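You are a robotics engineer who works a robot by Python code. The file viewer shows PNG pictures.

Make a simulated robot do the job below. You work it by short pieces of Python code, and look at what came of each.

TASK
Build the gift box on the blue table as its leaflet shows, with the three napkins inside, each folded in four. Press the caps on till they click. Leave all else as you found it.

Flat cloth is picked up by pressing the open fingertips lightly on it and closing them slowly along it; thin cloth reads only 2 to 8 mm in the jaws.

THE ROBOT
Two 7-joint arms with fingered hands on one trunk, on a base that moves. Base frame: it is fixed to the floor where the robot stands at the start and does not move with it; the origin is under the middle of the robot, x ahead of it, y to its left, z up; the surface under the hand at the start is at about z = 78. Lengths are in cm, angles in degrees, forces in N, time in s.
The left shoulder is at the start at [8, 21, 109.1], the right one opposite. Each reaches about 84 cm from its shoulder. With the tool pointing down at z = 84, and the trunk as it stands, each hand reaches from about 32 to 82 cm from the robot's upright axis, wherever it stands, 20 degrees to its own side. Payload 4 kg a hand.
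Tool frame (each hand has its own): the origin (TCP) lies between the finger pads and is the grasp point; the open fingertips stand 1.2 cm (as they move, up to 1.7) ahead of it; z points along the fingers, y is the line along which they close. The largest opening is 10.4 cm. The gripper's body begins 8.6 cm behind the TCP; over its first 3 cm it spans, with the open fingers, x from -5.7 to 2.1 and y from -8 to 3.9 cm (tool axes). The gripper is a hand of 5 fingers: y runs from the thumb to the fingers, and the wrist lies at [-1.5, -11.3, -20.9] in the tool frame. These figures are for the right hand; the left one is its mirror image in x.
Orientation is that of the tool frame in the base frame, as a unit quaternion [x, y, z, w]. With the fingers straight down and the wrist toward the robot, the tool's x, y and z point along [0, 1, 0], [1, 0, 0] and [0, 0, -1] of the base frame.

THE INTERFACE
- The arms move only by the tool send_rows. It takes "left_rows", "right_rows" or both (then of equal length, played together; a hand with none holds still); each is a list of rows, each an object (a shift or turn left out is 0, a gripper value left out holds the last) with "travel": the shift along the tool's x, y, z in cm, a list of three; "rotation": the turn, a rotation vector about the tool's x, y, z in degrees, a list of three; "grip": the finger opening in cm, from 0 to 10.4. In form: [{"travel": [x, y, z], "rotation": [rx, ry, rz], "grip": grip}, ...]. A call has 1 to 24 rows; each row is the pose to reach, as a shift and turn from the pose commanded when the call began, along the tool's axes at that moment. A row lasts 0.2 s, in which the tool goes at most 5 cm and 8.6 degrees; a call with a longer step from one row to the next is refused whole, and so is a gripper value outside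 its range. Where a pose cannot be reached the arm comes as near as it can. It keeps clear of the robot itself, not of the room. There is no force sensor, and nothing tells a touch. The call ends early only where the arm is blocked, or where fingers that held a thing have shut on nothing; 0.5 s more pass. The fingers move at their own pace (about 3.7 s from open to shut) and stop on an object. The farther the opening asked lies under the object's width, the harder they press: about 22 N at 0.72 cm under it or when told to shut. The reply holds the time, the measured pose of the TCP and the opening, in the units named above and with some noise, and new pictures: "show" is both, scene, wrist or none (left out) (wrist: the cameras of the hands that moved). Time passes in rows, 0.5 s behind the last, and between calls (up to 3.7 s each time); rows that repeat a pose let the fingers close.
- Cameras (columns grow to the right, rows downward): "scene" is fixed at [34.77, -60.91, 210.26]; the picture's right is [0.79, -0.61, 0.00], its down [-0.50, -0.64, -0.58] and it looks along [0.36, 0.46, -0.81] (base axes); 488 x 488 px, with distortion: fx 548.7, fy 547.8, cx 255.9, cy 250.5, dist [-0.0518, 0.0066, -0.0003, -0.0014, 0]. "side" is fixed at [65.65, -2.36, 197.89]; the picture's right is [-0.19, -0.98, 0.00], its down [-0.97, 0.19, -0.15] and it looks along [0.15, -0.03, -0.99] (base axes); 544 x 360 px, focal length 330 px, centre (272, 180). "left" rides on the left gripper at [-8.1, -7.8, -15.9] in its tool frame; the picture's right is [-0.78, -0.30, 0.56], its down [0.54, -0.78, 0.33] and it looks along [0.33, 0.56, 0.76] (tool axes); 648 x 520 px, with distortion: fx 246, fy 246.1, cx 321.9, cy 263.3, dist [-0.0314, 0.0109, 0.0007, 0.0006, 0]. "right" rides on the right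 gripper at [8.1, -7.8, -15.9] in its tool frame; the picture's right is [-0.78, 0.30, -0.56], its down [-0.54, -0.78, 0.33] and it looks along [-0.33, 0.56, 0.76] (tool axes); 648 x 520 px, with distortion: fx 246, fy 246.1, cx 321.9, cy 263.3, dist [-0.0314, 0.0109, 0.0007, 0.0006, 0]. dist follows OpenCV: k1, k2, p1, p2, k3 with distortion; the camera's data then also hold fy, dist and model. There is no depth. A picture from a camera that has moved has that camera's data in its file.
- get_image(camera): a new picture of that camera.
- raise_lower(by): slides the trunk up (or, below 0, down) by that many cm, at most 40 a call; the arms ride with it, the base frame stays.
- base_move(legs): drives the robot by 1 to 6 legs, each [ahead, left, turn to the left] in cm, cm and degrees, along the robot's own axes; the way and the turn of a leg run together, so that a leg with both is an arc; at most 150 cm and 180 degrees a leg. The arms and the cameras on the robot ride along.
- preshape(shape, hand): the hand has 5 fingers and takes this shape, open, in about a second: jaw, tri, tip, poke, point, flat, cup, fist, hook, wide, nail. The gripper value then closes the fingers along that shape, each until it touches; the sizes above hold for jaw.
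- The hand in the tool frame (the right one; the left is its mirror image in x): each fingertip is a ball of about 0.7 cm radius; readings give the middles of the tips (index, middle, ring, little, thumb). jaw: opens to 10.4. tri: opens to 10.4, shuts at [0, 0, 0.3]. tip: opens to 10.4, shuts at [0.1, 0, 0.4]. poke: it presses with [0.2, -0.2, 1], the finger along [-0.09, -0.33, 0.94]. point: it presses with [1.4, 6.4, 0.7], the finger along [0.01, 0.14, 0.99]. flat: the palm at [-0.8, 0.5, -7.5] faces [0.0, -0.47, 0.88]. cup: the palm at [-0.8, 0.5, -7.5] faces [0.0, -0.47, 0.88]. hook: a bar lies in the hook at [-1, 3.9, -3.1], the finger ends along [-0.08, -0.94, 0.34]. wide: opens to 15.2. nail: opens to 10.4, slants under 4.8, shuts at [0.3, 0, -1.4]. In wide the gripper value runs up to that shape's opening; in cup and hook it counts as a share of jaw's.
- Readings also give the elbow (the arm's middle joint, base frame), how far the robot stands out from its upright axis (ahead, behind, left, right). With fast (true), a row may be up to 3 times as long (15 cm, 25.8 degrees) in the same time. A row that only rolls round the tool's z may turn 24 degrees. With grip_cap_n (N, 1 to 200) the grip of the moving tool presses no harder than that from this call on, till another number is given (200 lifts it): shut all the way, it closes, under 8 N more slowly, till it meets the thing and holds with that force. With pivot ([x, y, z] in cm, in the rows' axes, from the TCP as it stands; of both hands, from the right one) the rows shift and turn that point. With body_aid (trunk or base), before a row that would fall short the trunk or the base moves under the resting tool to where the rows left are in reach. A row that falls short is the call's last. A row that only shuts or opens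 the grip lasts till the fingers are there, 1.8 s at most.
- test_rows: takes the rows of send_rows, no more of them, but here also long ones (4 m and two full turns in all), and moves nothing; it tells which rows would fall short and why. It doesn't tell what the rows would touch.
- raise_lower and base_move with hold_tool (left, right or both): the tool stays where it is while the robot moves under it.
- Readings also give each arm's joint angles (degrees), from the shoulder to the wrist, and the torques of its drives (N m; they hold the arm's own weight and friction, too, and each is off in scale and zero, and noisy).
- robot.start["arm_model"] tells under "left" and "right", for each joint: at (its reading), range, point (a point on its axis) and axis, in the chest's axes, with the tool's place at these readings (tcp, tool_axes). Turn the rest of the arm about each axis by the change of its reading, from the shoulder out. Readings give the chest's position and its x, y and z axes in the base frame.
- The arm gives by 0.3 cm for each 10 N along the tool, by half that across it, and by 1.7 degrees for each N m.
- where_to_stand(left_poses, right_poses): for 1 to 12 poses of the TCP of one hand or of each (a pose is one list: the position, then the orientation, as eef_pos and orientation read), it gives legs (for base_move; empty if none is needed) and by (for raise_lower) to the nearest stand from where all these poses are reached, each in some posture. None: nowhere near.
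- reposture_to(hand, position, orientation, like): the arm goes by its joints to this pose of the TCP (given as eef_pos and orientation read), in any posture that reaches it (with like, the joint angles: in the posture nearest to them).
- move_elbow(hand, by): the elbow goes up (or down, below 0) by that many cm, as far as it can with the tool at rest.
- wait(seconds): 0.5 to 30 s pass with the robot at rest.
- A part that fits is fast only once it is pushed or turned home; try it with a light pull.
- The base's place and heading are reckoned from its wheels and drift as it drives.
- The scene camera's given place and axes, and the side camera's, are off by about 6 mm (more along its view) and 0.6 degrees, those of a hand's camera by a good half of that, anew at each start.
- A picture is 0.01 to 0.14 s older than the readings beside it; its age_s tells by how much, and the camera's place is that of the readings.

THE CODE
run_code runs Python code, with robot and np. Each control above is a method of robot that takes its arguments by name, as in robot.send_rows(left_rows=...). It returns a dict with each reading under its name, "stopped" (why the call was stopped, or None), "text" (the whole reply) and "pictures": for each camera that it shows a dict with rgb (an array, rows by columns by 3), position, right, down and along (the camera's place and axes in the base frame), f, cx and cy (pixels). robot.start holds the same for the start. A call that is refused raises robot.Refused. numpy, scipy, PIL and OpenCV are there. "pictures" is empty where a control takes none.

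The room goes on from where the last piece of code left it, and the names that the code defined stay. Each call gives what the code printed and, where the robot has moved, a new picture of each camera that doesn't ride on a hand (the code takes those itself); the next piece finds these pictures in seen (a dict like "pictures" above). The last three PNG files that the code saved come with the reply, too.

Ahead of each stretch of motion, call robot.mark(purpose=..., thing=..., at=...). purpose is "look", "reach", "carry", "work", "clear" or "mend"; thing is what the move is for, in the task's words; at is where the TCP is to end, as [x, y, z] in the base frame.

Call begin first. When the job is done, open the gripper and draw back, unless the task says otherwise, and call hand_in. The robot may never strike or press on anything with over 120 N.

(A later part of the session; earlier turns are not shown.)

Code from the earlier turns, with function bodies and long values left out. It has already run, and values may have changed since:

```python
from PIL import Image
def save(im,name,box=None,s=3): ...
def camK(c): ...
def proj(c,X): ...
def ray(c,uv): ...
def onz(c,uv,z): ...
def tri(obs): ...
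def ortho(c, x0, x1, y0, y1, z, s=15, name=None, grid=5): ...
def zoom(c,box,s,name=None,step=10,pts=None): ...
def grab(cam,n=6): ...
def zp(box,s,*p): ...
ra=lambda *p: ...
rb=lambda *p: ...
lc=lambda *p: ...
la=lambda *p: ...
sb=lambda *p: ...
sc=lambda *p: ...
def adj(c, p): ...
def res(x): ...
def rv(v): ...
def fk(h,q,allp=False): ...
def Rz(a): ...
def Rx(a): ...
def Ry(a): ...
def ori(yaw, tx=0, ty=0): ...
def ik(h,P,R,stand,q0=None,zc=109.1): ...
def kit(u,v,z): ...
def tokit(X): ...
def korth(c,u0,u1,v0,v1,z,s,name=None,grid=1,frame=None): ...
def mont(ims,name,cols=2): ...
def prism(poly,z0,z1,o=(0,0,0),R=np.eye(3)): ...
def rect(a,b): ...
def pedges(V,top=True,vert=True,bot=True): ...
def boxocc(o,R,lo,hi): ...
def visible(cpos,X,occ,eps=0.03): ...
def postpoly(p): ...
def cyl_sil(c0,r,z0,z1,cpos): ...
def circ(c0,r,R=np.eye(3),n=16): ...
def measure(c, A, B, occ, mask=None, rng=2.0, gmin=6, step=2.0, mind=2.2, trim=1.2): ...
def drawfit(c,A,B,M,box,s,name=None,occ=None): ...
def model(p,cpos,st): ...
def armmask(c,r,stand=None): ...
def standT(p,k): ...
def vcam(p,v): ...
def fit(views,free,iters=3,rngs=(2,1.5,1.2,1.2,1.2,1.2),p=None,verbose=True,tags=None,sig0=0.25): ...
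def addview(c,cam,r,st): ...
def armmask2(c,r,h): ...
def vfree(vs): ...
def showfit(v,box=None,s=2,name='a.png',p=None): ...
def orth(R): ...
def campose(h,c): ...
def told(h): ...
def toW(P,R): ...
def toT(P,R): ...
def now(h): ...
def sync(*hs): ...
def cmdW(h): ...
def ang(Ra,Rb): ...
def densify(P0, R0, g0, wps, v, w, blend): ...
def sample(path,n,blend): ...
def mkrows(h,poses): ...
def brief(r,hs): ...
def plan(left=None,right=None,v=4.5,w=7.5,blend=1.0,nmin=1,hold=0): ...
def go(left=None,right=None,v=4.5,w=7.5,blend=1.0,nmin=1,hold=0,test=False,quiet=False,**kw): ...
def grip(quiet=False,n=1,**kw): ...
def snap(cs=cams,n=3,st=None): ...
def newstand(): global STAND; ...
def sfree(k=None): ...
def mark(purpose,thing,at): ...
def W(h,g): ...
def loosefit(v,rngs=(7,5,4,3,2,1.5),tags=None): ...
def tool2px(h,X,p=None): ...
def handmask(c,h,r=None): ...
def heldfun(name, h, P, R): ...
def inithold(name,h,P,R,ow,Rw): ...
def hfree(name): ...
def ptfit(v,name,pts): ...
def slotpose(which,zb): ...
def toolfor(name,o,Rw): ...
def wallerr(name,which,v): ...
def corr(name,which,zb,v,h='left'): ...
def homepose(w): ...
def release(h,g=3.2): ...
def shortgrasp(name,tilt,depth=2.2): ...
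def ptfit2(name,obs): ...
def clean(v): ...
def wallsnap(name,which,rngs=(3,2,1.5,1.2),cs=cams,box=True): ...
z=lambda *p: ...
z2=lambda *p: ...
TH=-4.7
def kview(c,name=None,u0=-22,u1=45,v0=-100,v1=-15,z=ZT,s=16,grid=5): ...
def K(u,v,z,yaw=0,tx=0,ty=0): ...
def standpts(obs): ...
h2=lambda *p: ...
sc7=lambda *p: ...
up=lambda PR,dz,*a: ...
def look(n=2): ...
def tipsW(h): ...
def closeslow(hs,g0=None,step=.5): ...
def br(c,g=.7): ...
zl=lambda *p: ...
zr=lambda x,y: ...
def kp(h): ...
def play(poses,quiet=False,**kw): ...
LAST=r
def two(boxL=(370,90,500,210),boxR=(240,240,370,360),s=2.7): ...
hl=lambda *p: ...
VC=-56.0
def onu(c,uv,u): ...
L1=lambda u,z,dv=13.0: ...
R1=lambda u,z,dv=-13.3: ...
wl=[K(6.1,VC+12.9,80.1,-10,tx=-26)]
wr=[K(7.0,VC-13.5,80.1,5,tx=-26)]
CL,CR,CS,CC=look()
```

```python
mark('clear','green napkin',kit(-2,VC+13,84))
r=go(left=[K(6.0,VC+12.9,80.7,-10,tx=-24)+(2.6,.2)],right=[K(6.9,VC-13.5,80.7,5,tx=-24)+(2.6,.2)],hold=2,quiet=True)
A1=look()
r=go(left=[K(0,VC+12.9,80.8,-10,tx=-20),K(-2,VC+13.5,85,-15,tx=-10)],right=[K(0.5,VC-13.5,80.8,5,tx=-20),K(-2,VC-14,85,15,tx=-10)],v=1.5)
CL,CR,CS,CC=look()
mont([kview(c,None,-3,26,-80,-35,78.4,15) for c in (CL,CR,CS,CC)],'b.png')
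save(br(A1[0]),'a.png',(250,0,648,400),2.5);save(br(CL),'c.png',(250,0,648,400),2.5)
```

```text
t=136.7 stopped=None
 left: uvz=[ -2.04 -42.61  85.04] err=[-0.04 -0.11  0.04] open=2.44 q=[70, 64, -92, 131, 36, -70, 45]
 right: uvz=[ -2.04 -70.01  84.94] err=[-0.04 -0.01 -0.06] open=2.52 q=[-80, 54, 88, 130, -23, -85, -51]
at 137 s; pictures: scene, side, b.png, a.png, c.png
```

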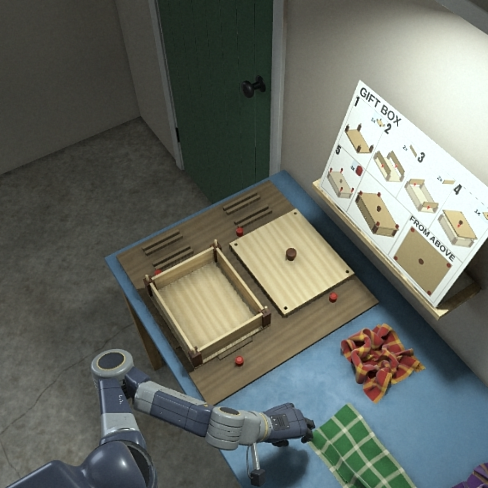

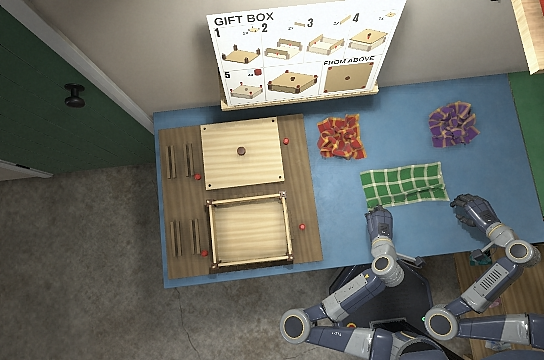

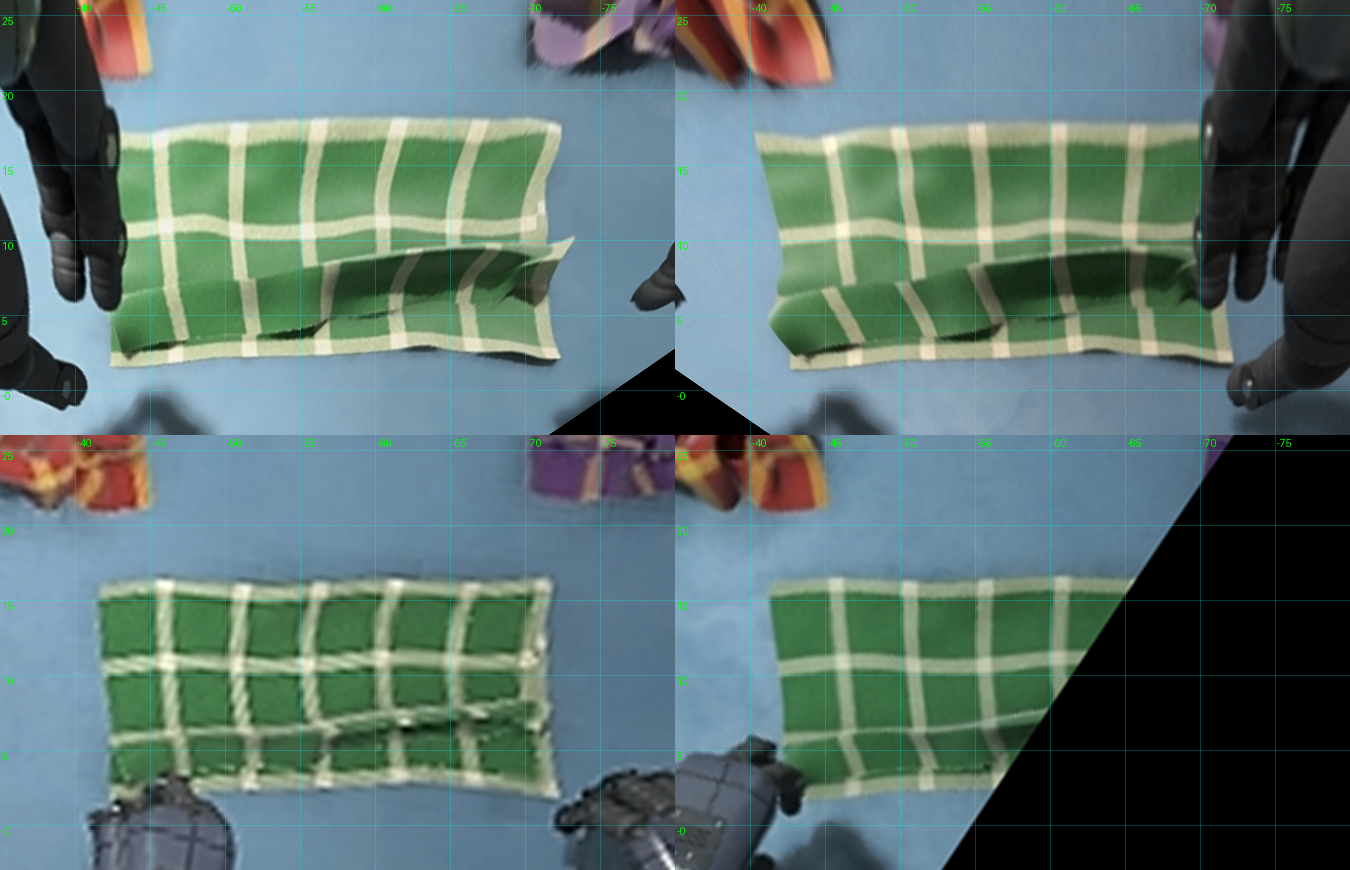

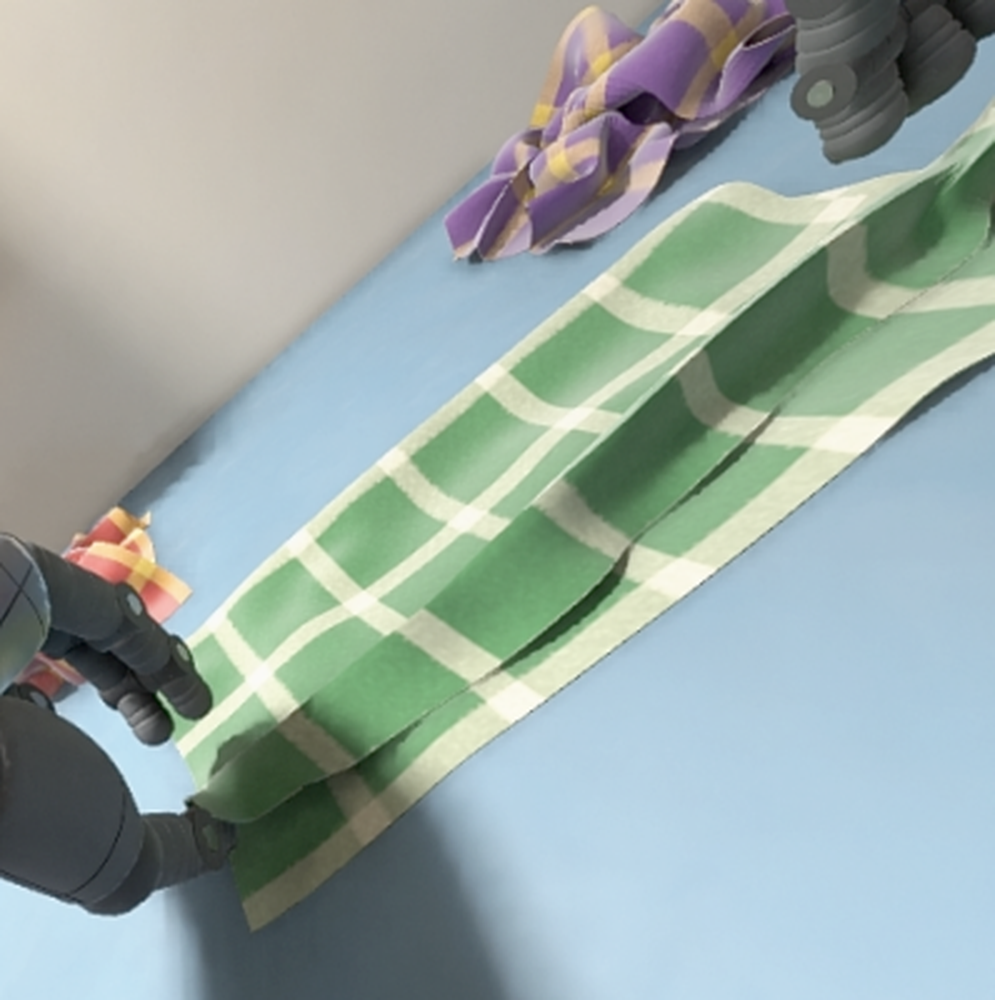

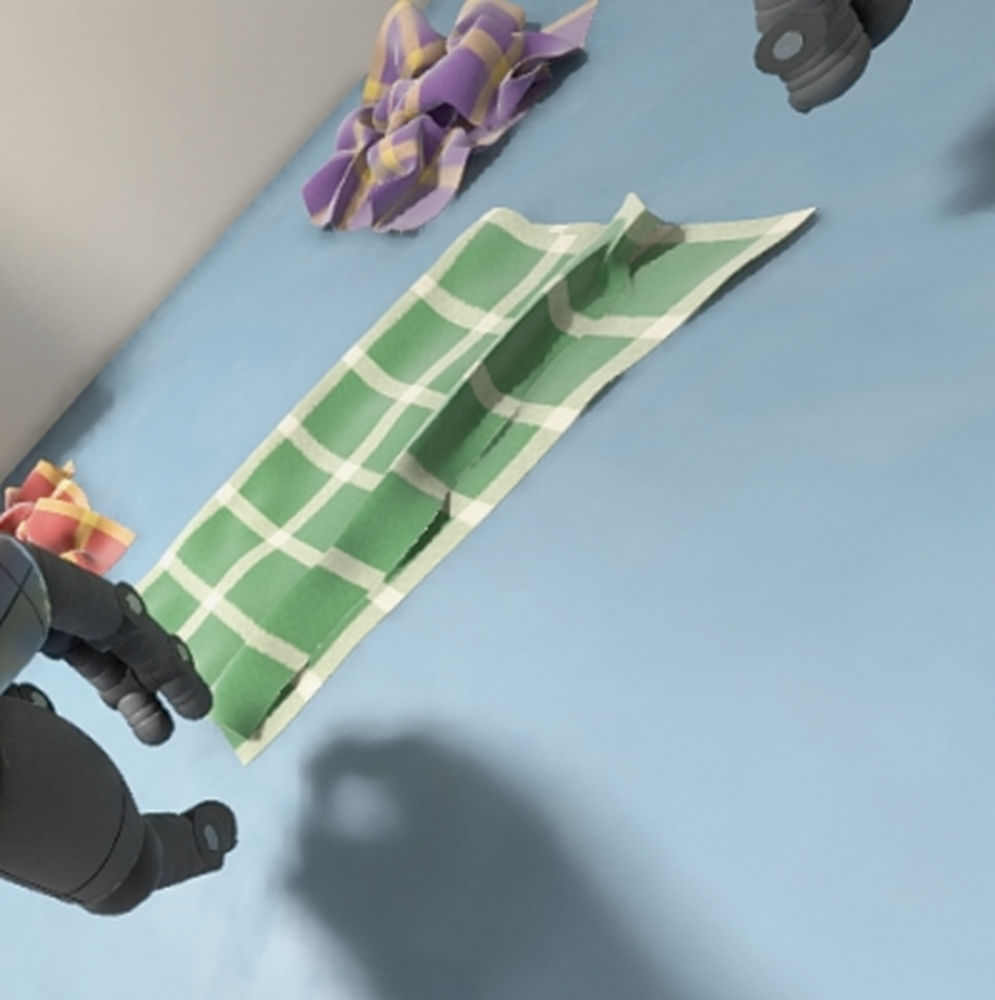

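```python
CL,CR,CS,CC=look(4)
zoom(br(CL),(400,60,600,230),6.5,'a.png');zoom(br(CR),(180,160,380,330),6.5,'b.png')
```

```text
at 137 s; pictures: a.png, b.png
```

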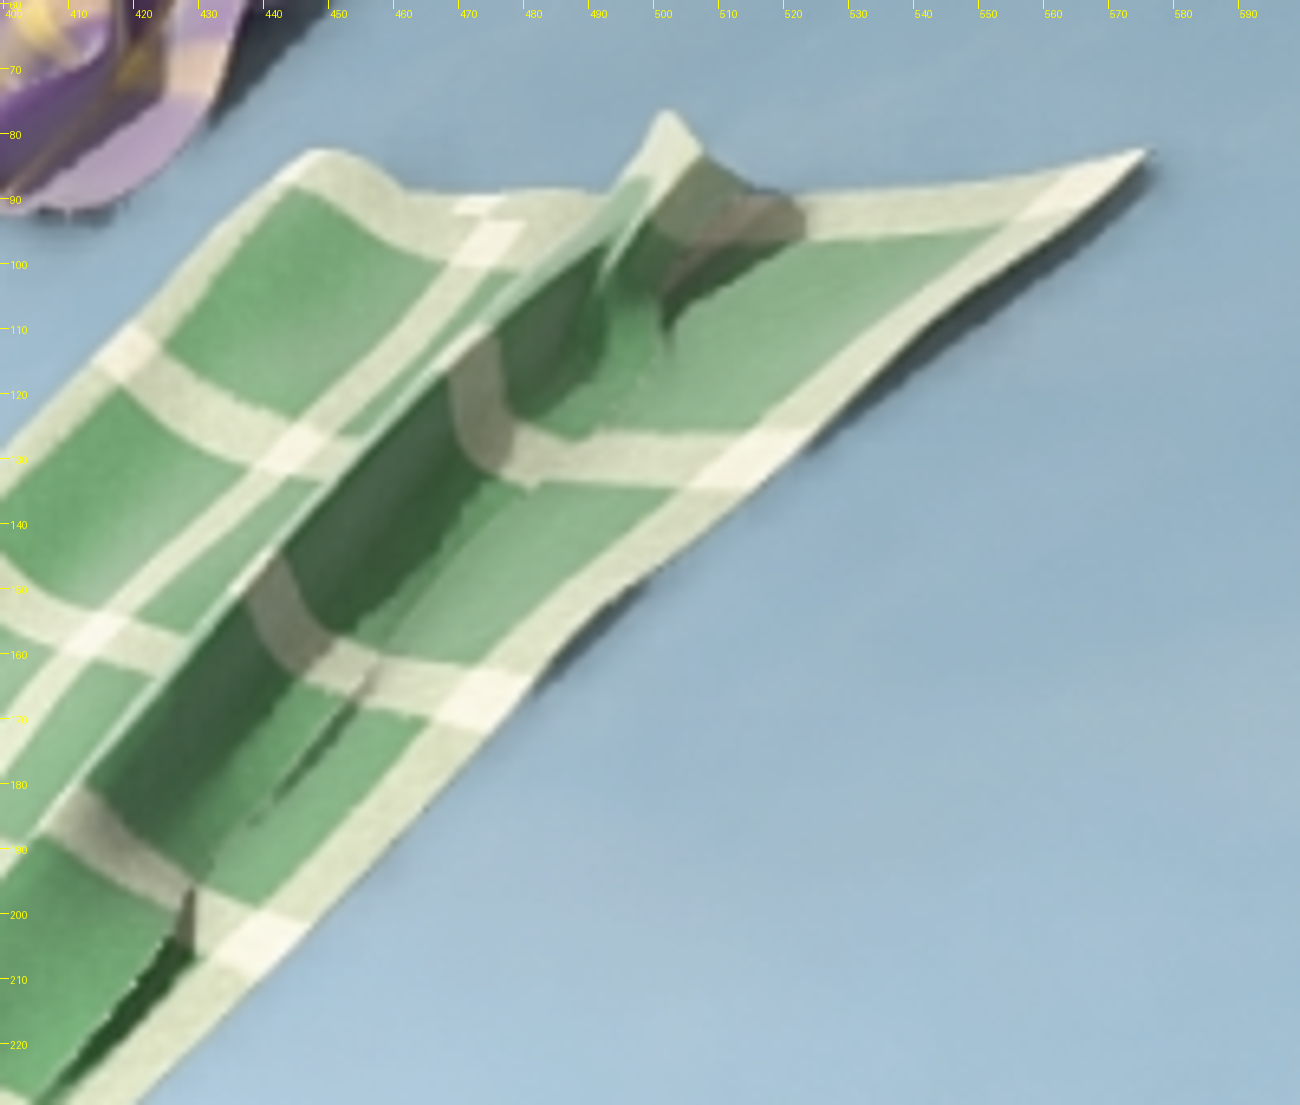

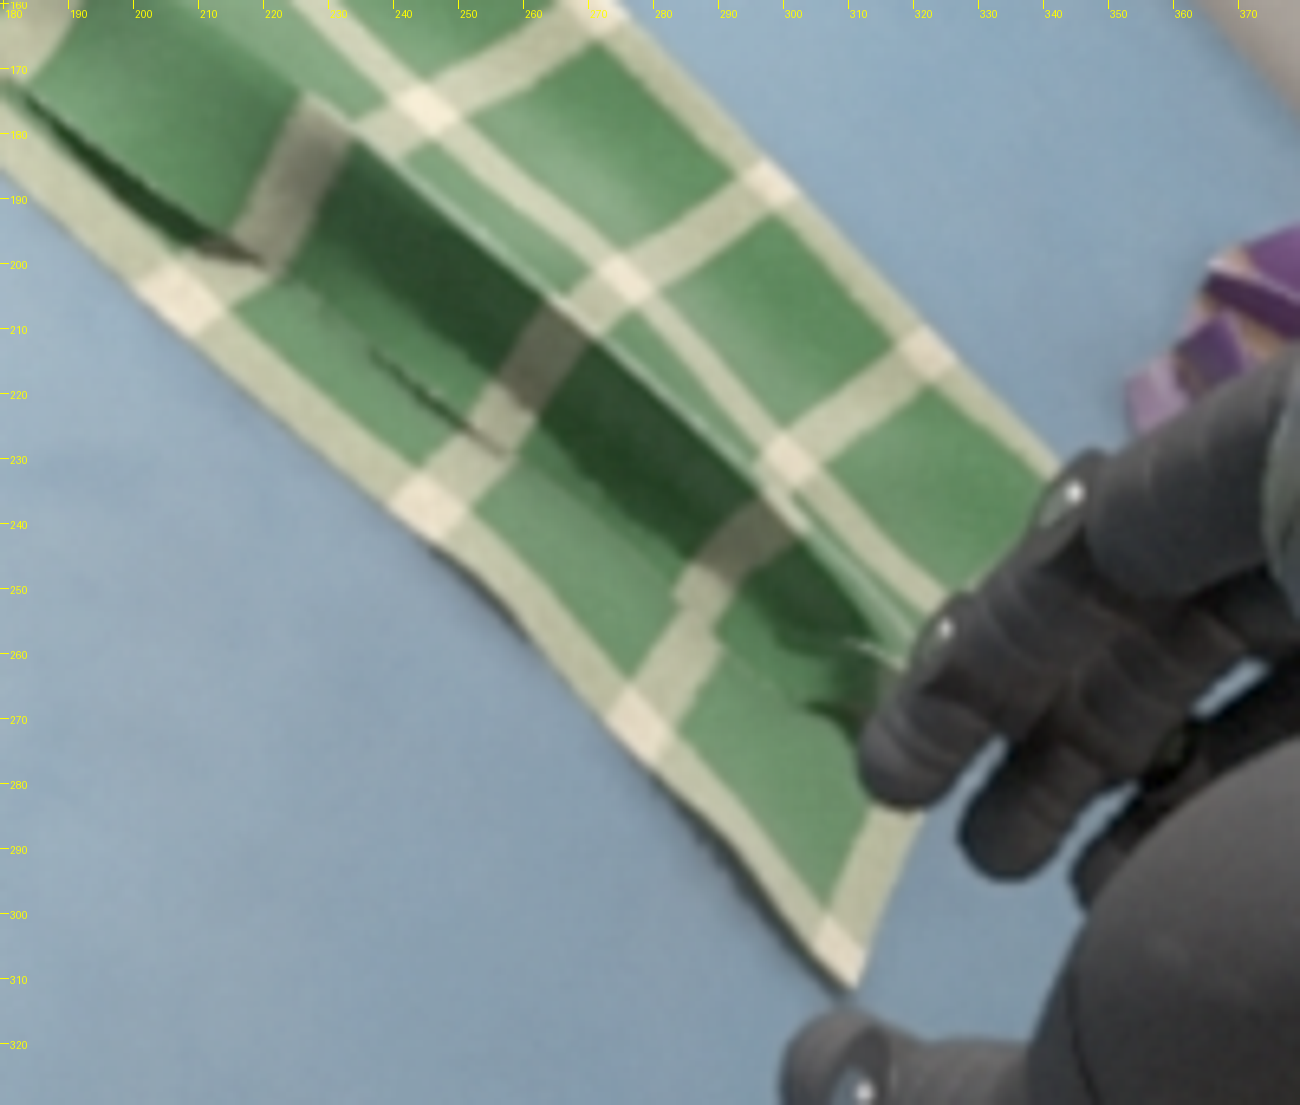

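```python
import inspect
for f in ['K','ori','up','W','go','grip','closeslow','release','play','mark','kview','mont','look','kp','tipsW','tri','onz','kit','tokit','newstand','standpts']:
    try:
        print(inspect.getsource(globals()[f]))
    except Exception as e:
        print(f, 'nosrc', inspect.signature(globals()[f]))
CL,CR,CS,CC=look(1)
kview(CS,'s1.png',-18,48,32,-103,78.2,6,5)
save(CC,'s2.png',(0,0,488,488),2)
print(LAST['text'])
```

```text
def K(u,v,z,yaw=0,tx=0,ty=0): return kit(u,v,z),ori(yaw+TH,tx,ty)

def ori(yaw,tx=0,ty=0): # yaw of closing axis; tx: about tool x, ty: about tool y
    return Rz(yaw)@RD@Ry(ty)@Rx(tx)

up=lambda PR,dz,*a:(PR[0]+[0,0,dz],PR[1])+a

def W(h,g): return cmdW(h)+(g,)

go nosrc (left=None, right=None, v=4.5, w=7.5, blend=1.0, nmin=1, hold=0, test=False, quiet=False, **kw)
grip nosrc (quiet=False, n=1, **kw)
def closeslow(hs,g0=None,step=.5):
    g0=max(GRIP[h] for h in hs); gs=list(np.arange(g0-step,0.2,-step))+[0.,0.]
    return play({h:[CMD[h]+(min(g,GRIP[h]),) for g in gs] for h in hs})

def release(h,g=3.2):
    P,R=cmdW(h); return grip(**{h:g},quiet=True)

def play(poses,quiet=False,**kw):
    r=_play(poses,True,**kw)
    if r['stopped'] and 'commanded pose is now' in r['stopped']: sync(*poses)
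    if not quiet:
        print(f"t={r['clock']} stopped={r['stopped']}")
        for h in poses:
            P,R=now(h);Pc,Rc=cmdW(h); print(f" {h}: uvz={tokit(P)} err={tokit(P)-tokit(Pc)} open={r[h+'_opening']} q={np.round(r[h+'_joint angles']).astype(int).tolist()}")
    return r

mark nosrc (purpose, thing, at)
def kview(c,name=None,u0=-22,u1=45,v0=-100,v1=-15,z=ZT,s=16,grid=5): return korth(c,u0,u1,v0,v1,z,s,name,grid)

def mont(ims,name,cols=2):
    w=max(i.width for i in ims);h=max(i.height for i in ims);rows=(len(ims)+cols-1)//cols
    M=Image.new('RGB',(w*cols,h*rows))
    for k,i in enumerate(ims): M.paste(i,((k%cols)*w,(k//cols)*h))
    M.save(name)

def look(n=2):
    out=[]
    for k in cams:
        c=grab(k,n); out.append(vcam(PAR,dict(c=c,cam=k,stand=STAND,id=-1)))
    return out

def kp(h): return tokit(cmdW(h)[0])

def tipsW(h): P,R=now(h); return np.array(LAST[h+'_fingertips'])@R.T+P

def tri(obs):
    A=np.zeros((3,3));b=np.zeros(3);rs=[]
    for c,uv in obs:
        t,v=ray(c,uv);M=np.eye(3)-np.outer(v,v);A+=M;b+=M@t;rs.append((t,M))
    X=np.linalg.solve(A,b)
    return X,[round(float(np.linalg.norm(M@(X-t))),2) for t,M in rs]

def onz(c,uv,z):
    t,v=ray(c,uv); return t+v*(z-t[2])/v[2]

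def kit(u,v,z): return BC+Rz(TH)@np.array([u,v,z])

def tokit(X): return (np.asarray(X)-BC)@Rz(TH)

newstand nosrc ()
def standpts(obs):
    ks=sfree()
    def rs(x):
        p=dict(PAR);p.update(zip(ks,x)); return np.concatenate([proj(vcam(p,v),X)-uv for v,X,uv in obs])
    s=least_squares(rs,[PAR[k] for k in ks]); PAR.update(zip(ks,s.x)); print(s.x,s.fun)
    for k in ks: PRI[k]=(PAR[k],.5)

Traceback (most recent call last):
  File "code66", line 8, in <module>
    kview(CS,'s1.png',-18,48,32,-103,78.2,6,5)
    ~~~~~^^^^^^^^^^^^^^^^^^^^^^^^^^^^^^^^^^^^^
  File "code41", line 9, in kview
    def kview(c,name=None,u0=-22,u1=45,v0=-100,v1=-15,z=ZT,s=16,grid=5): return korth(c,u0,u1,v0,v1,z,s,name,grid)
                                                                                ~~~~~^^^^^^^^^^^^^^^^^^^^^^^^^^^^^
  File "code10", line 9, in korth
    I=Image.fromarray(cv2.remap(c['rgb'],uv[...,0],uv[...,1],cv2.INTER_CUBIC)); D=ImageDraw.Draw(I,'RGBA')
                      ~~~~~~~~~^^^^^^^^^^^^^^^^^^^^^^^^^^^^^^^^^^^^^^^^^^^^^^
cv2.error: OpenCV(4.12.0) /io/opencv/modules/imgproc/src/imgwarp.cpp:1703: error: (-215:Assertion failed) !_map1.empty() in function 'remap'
at 137 s; pictures: none, as the robot has not moved
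```

```python
kview(CS,'s1.png',-18,48,-103,32,78.2,7,5)
save(CC,'s2.png',(0,0,488,488),2)
mont([Image.fromarray(br(CL)['rgb']) if isinstance(br(CL),dict) else br(CL),Image.fromarray(br(CR)['rgb']) if isinstance(br(CR),dict) else br(CR)],'s3.png')
print(LAST['text'])
```

```text
clock: 136.7
left_eef_pos: [63.52, -38.38, 85.25]
left_orientation: [0.816, 0.572, 0.049, 0.072]
left_opening: 2.44
left_shape: tri
left_fingertips: [[-0.89, 1.97, 0.41], [0.88, 1.93, 0.37], [2.56, -0.64, -5.47], [3.62, -0.82, -6.17], [0.0, -2.13, 0.32]]
left_joint angles: [70.0, 64.1, -92.5, 130.7, 35.9, -70.1, 45.3]
left_joint torques: [-0.22, 8.93, 4.28, 1.96, -0.6, 0.61, 0.05]
left_elbow: [38.8, -5.3, 95.6]
right_eef_pos: [61.09, -65.74, 84.95]
right_orientation: [0.64, 0.763, 0.067, 0.055]
right_opening: 2.52
right_shape: jaw
right_fingertips: [[0.55, 2.0, 0.41], [-1.08, 2.0, 0.39], [-2.66, 2.2, 0.0], [-4.21, 2.2, -1.19], [0.01, -2.1, 0.32]]
right_joint angles: [-80.3, 54.0, 88.4, 129.7, -22.9, -84.9, -51.4]
right_joint torques: [0.74, 7.59, -3.31, 1.45, 1.02, 1.0, 0.13]
right_elbow: [29.7, -48.51, 91.0]
left joints allow a turn about the tool's z of: [230.0, -50.0]
right joints allow a turn about the tool's z of: [220.0, -40.0]
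trunk travel left (down, up): [-46.1, 37.9]
robot x, y, heading: [19.21, -50.87, -5.0]
stands out: [48.0, 27.0, 54.0, 29.0]
chest position: [19.5, -50.74, 108.61]
chest axes: [[0.9961, -0.0885, -0.0017], [0.0885, 0.9961, -0.0012], [0.0018, 0.0011, 1.0]]
at 137 s; pictures: s1.png, s2.png, s3.png
```

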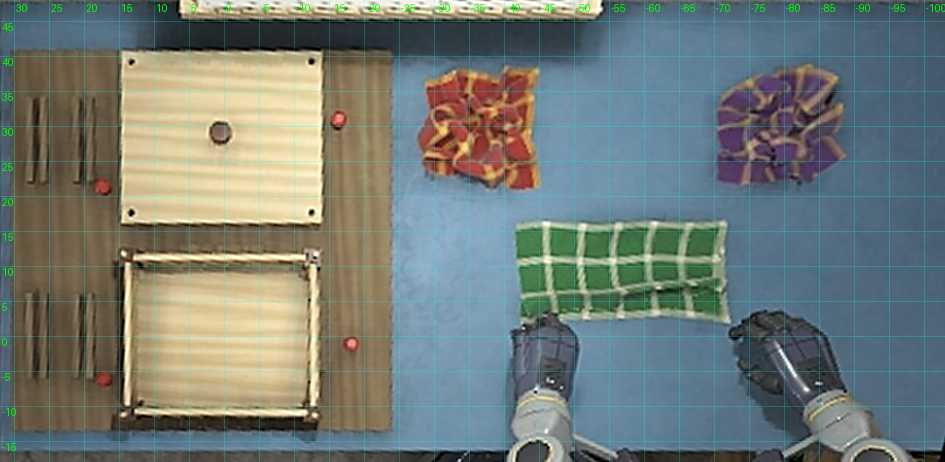

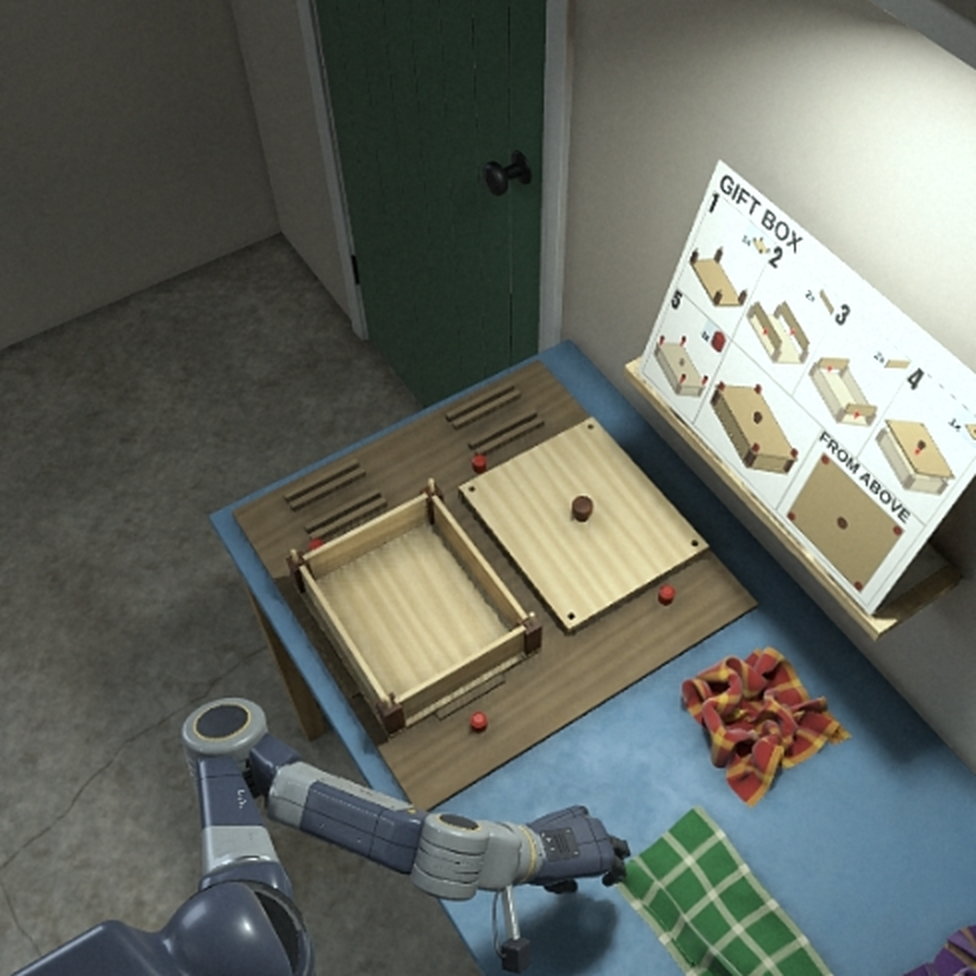

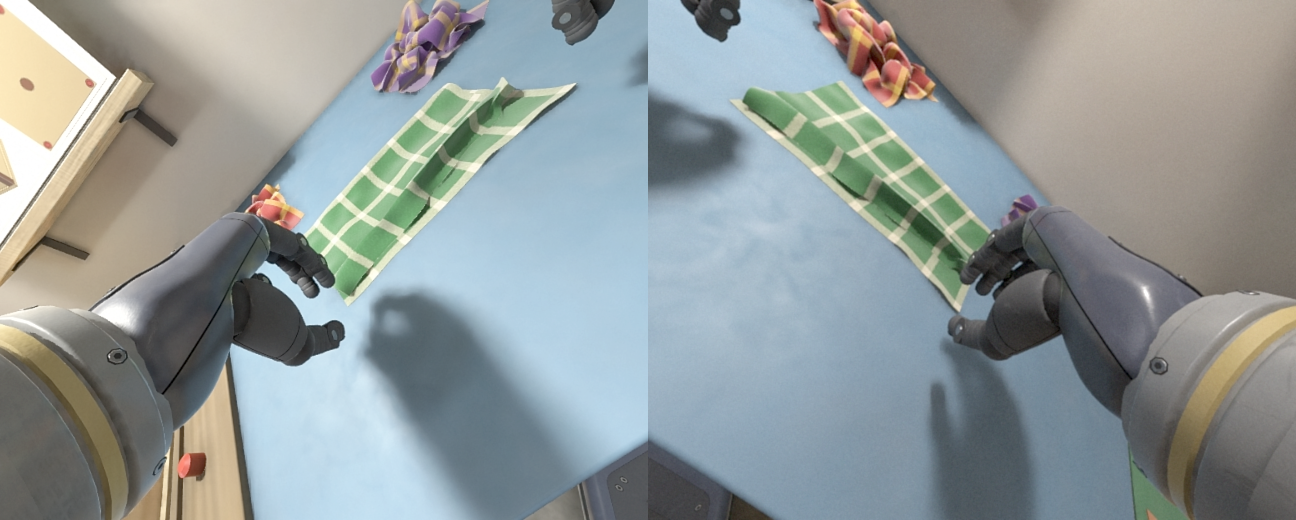

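```python
zoom(CL,(300,50,600,320),4,'s1.png')
zoom(CR,(60,60,360,330),4,'s2.png')
mont([kview(c,None,-2,20,-76,-38,78.4,22,2) for c in (CS,CL,CR)],'s3.png',2)
```

```text
at 137 s; pictures: s1.png, s2.png, s3.png
```

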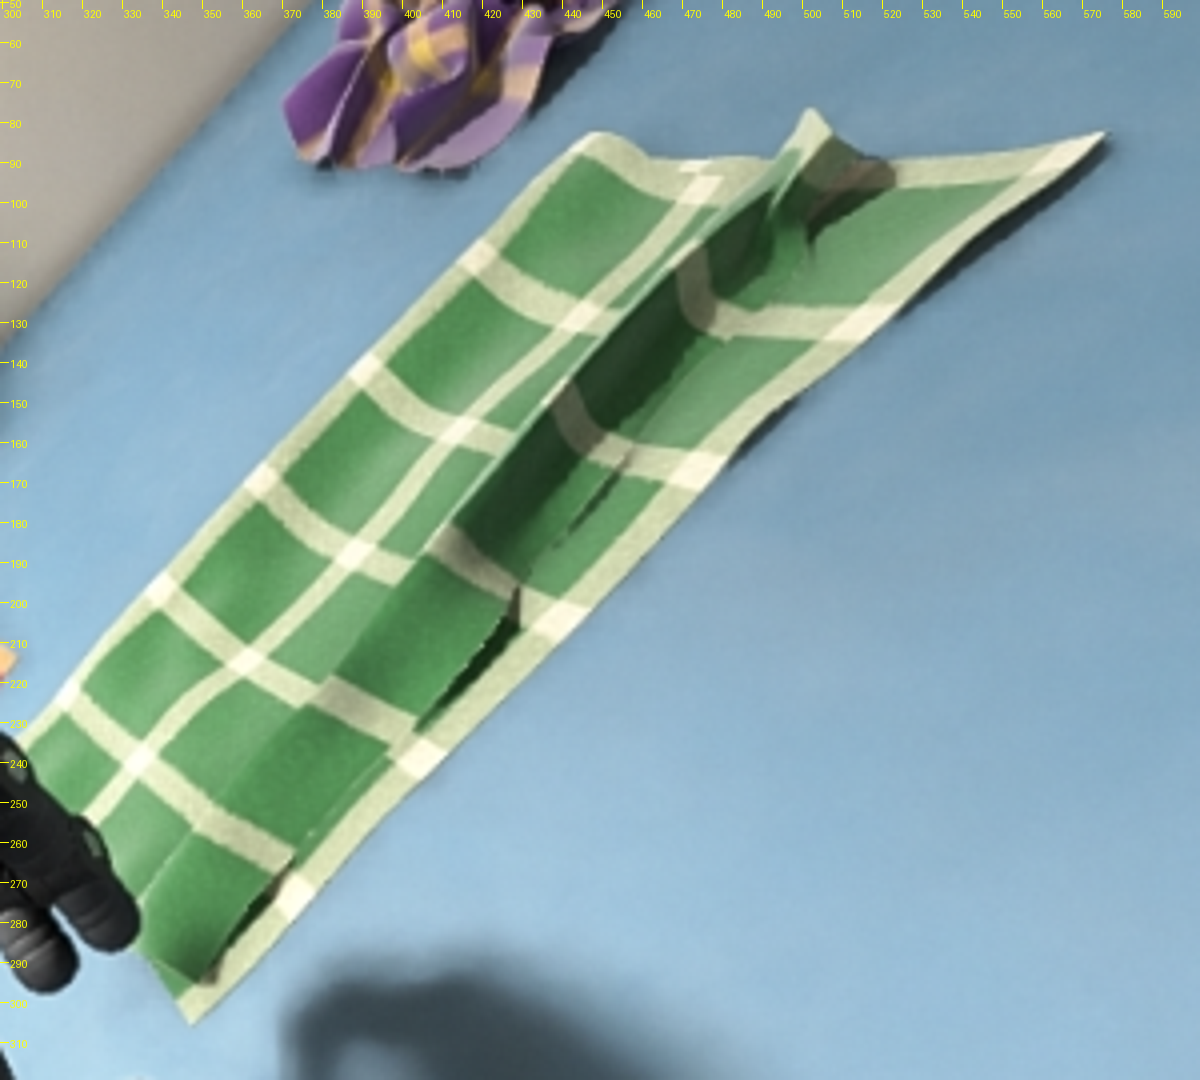

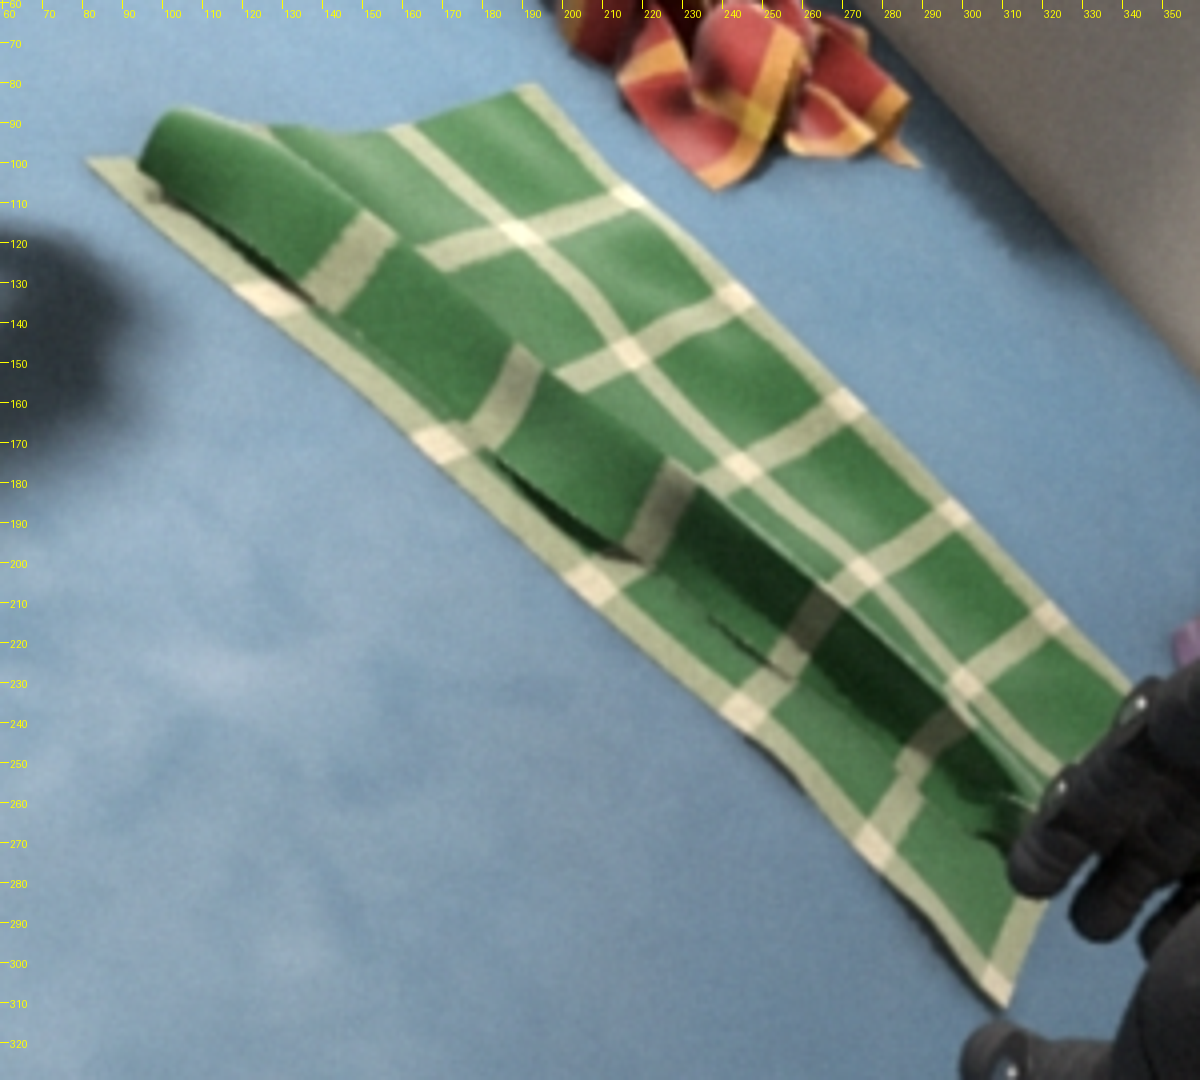

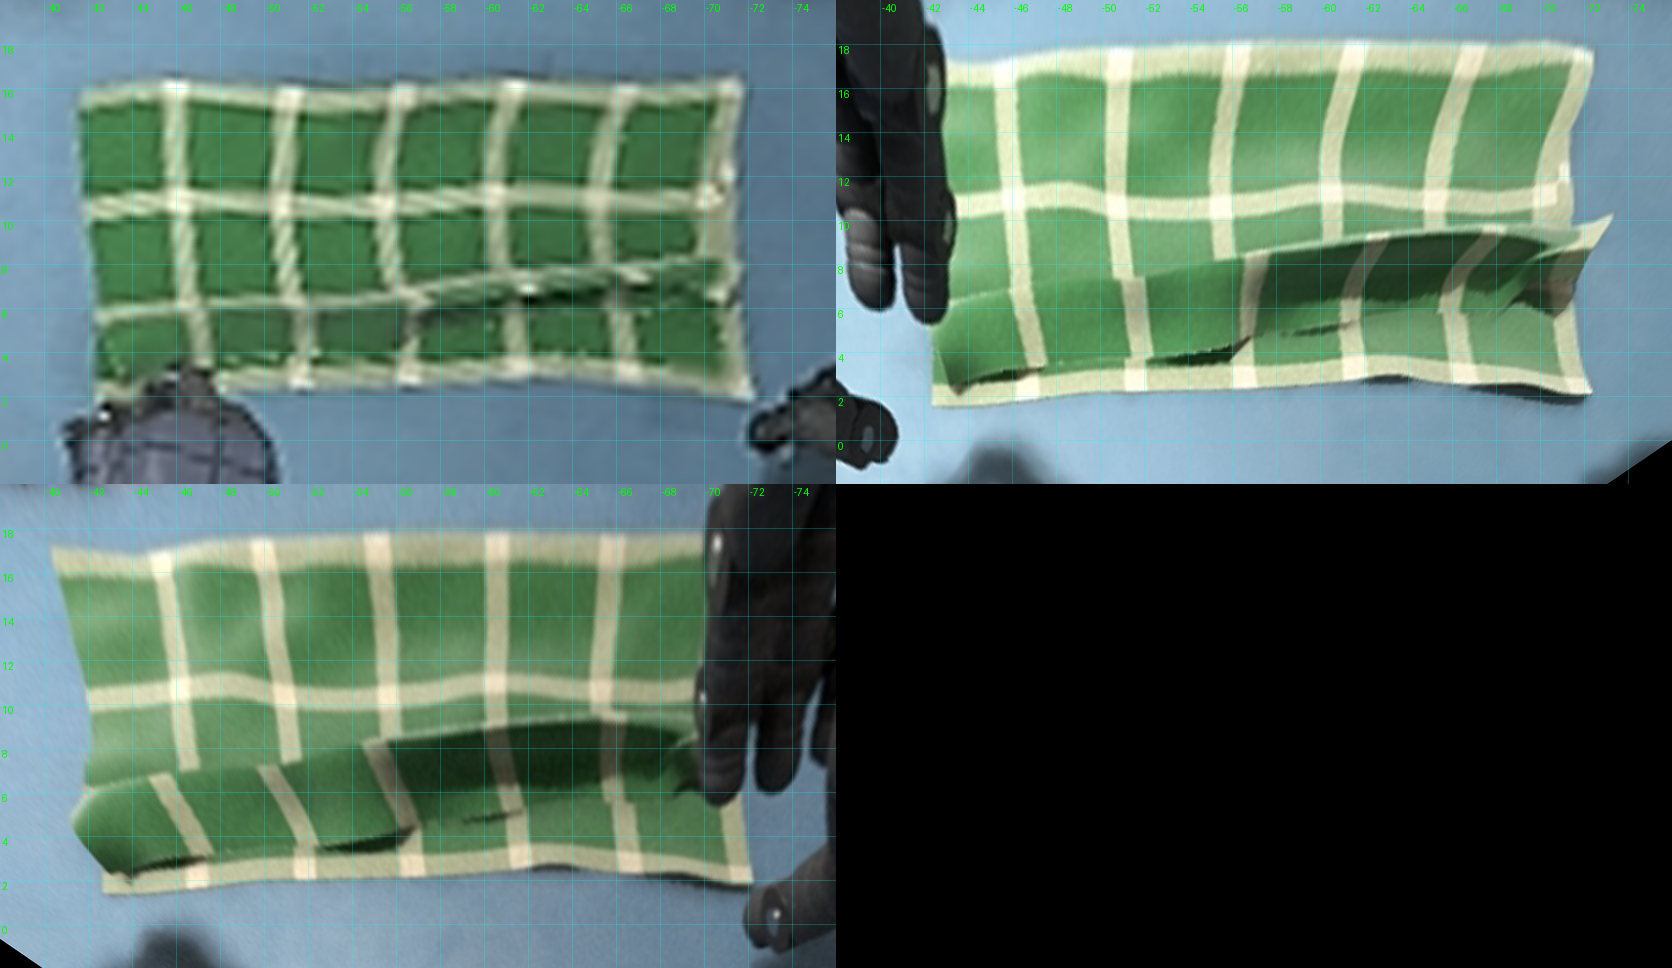

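```python
def fingK(h,u,v,zb,yaw,tx,g,ty=0):
    # pose that puts the middle between index and middle fingertips at (u,v), ball bottom at zb
    R=ori(yaw+TH,tx,ty); s=1 if h=='right' else -1
    return kit(u,v,zb+0.7)-R@np.array([-0.25*s,g/2+0.72,0.4]),R
A=fingK('right',6.2,-67.8,78.5,6,5,4.5)
print(tokit(A[0]))
wps=[up(A,2.5,4.5),A+(4.5,1.3)]
print(go(right=wps,test=True))
for h in ('left','right'): print([j['range'] for j in robot.start['arm_model'][h]['joints']] if 'joints' in robot.start['arm_model'][h] else robot.start['arm_model'][h].keys())
```

```text
[  3.27 -67.86  79.86]
5 rows; every row is in reach
right fingertips at the last pose, as now bent (base frame): [[68.5, -63.5, 79.2], [68.5, -65.2, 79.2], [68.7, -66.8, 79.6], [68.9, -68.3, 80.8], [64.4, -64.1, 79.7]]
{'stopped': None, 'text': 'every row is in reach\nright fingertips at the last pose, as now bent (base frame): [[68.5, -63.5, 79.2], [68.5, -65.2, 79.2], [68.7, -66.8, 79.6], [68.9, -68.3, 80.8], [64.4, -64.1, 79.7]]', 'every row is in reach': '', 'right fingertips at the last pose, as now bent (base frame)': [[68.5, -63.5, 79.2], [68.5, -65.2, 79.2], [68.7, -66.8, 79.6], [68.9, -68.3, 80.8], [64.4, -64.1, 79.7]], 'pictures': {}}
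dict_keys(['at', 'range', 'point', 'axis', 'slides', 'tcp', 'tool_axes'])
dict_keys(['at', 'range', 'point', 'axis', 'slides', 'tcp', 'tool_axes'])
at 137 s; pictures: scene, side
```

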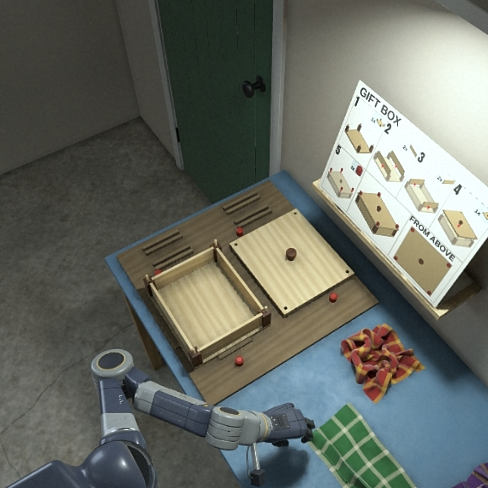

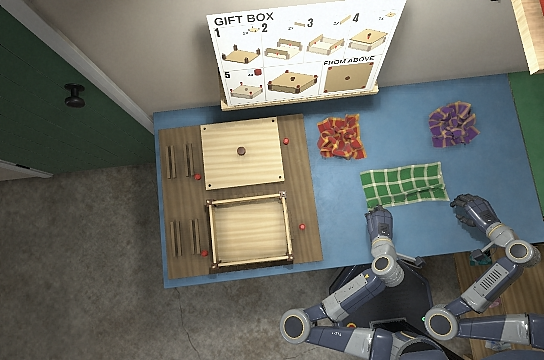

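```python
mark('work','green napkin',A[0])
r=go(right=wps)
CL,CR,CS,CC=look(1)
print(tokit(tipsW('right')))
mont([zoom(CL,(440,20,620,180),5,'s1.png') or Image.open('s1.png'),zoom(CR,(240,200,420,360),5,'s1.png') or Image.open('s1.png')],'s1.png')
```

```text
t=138.1 stopped=None
 right: uvz=[  3.29 -67.86  79.76] err=[ 0.03 -0.01 -0.1 ] open=4.4 q=[-71, 59, 82, 106, -44, -78, -35]
[[  6.18 -66.93  79.12]
 [  6.37 -68.62  79.14]
 [  6.54 -70.37  79.5 ]
 [  7.04 -71.78  80.61]
 [  0.18 -68.15  79.76]]
at 138 s; pictures: scene, side, s1.png
```

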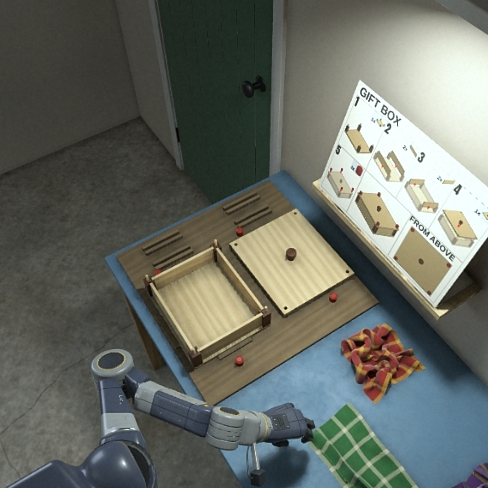

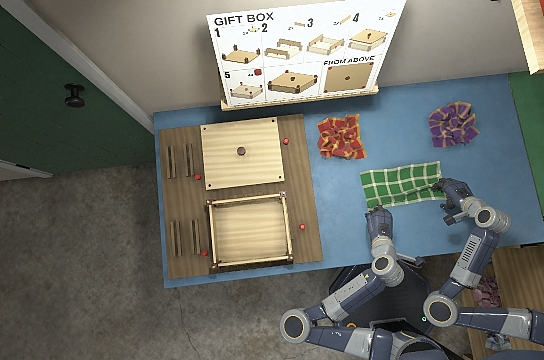

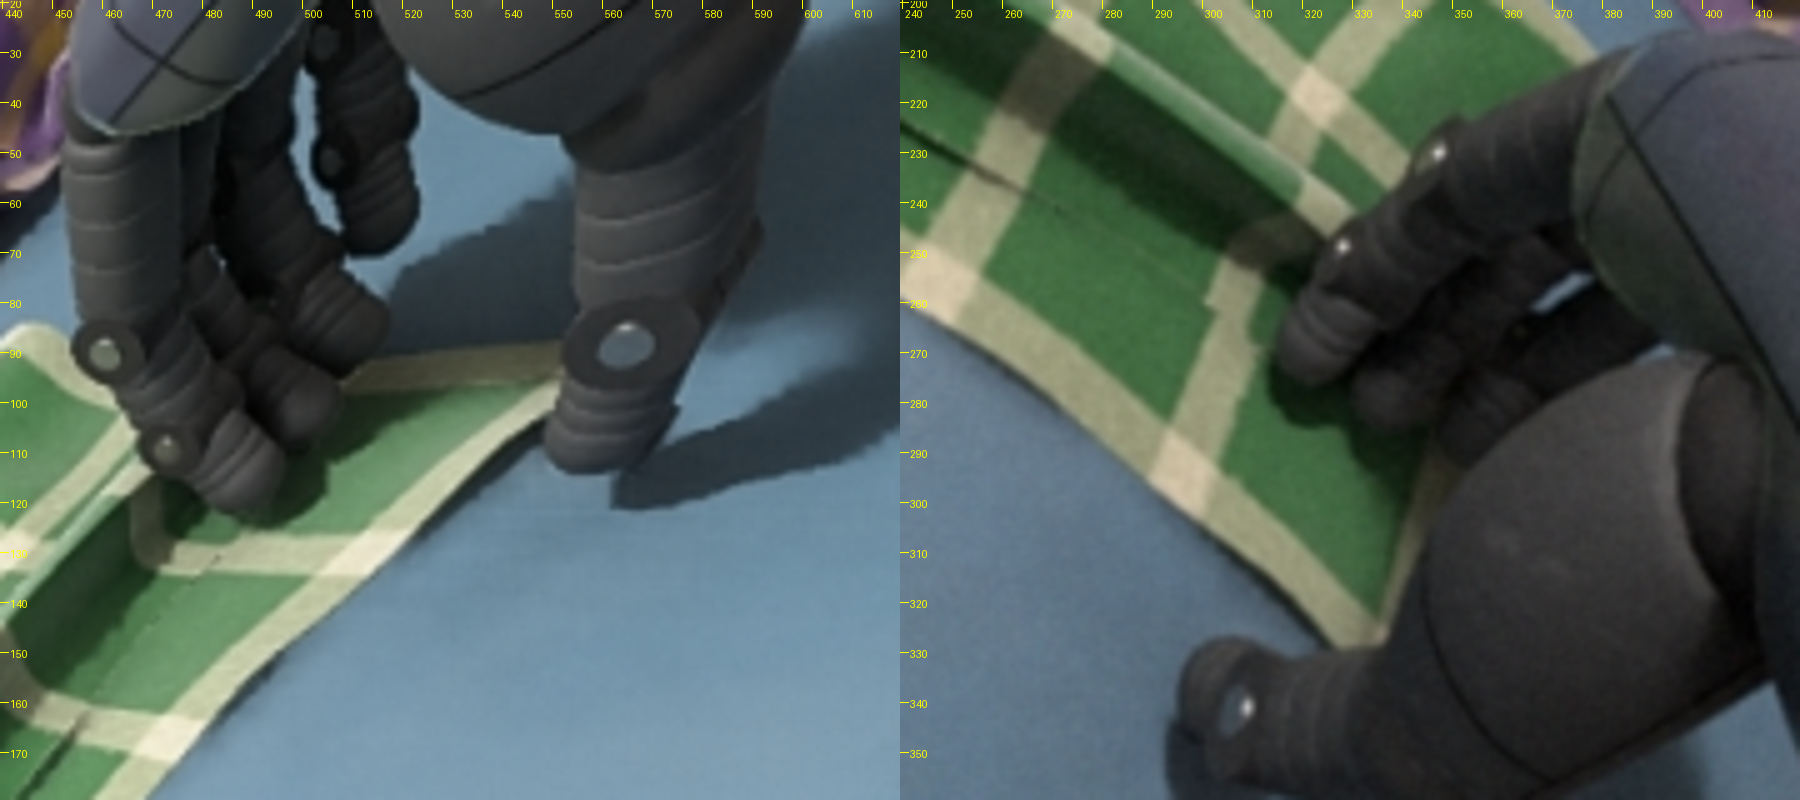

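```python
def dk(PR,du=0,dv=0,dz=0,*a): return (PR[0]+Rz(TH)@np.array([du,dv,dz]),PR[1])+a
r=go(right=[dk(A,-0.1,0,-0.25,4.5,.4),dk(A,-2.0,0,-0.25,4.5,.6)],blend=0)
CL,CR,CS,CC=look(1)
print(tokit(tipsW('right')))
zoom(CL,(400,20,620,220),4,'s1.png');zoom(CR,(200,160,420,360),4,'s2.png')
mont([Image.open('s1.png').copy(),Image.open('s2.png').copy()],'s2.png')
```

```text
t=139.2 stopped=None
 right: uvz=[  1.29 -67.9   79.55] err=[ 0.03 -0.05 -0.05] open=4.4 q=[-75, 58, 84, 110, -43, -78, -35]
[[  4.18 -66.97  78.92]
 [  4.37 -68.66  78.94]
 [  4.54 -70.41  79.3 ]
 [  5.04 -71.82  80.41]
 [ -1.82 -68.18  79.56]]
at 139 s; pictures: scene, side, s1.png, s2.png
```

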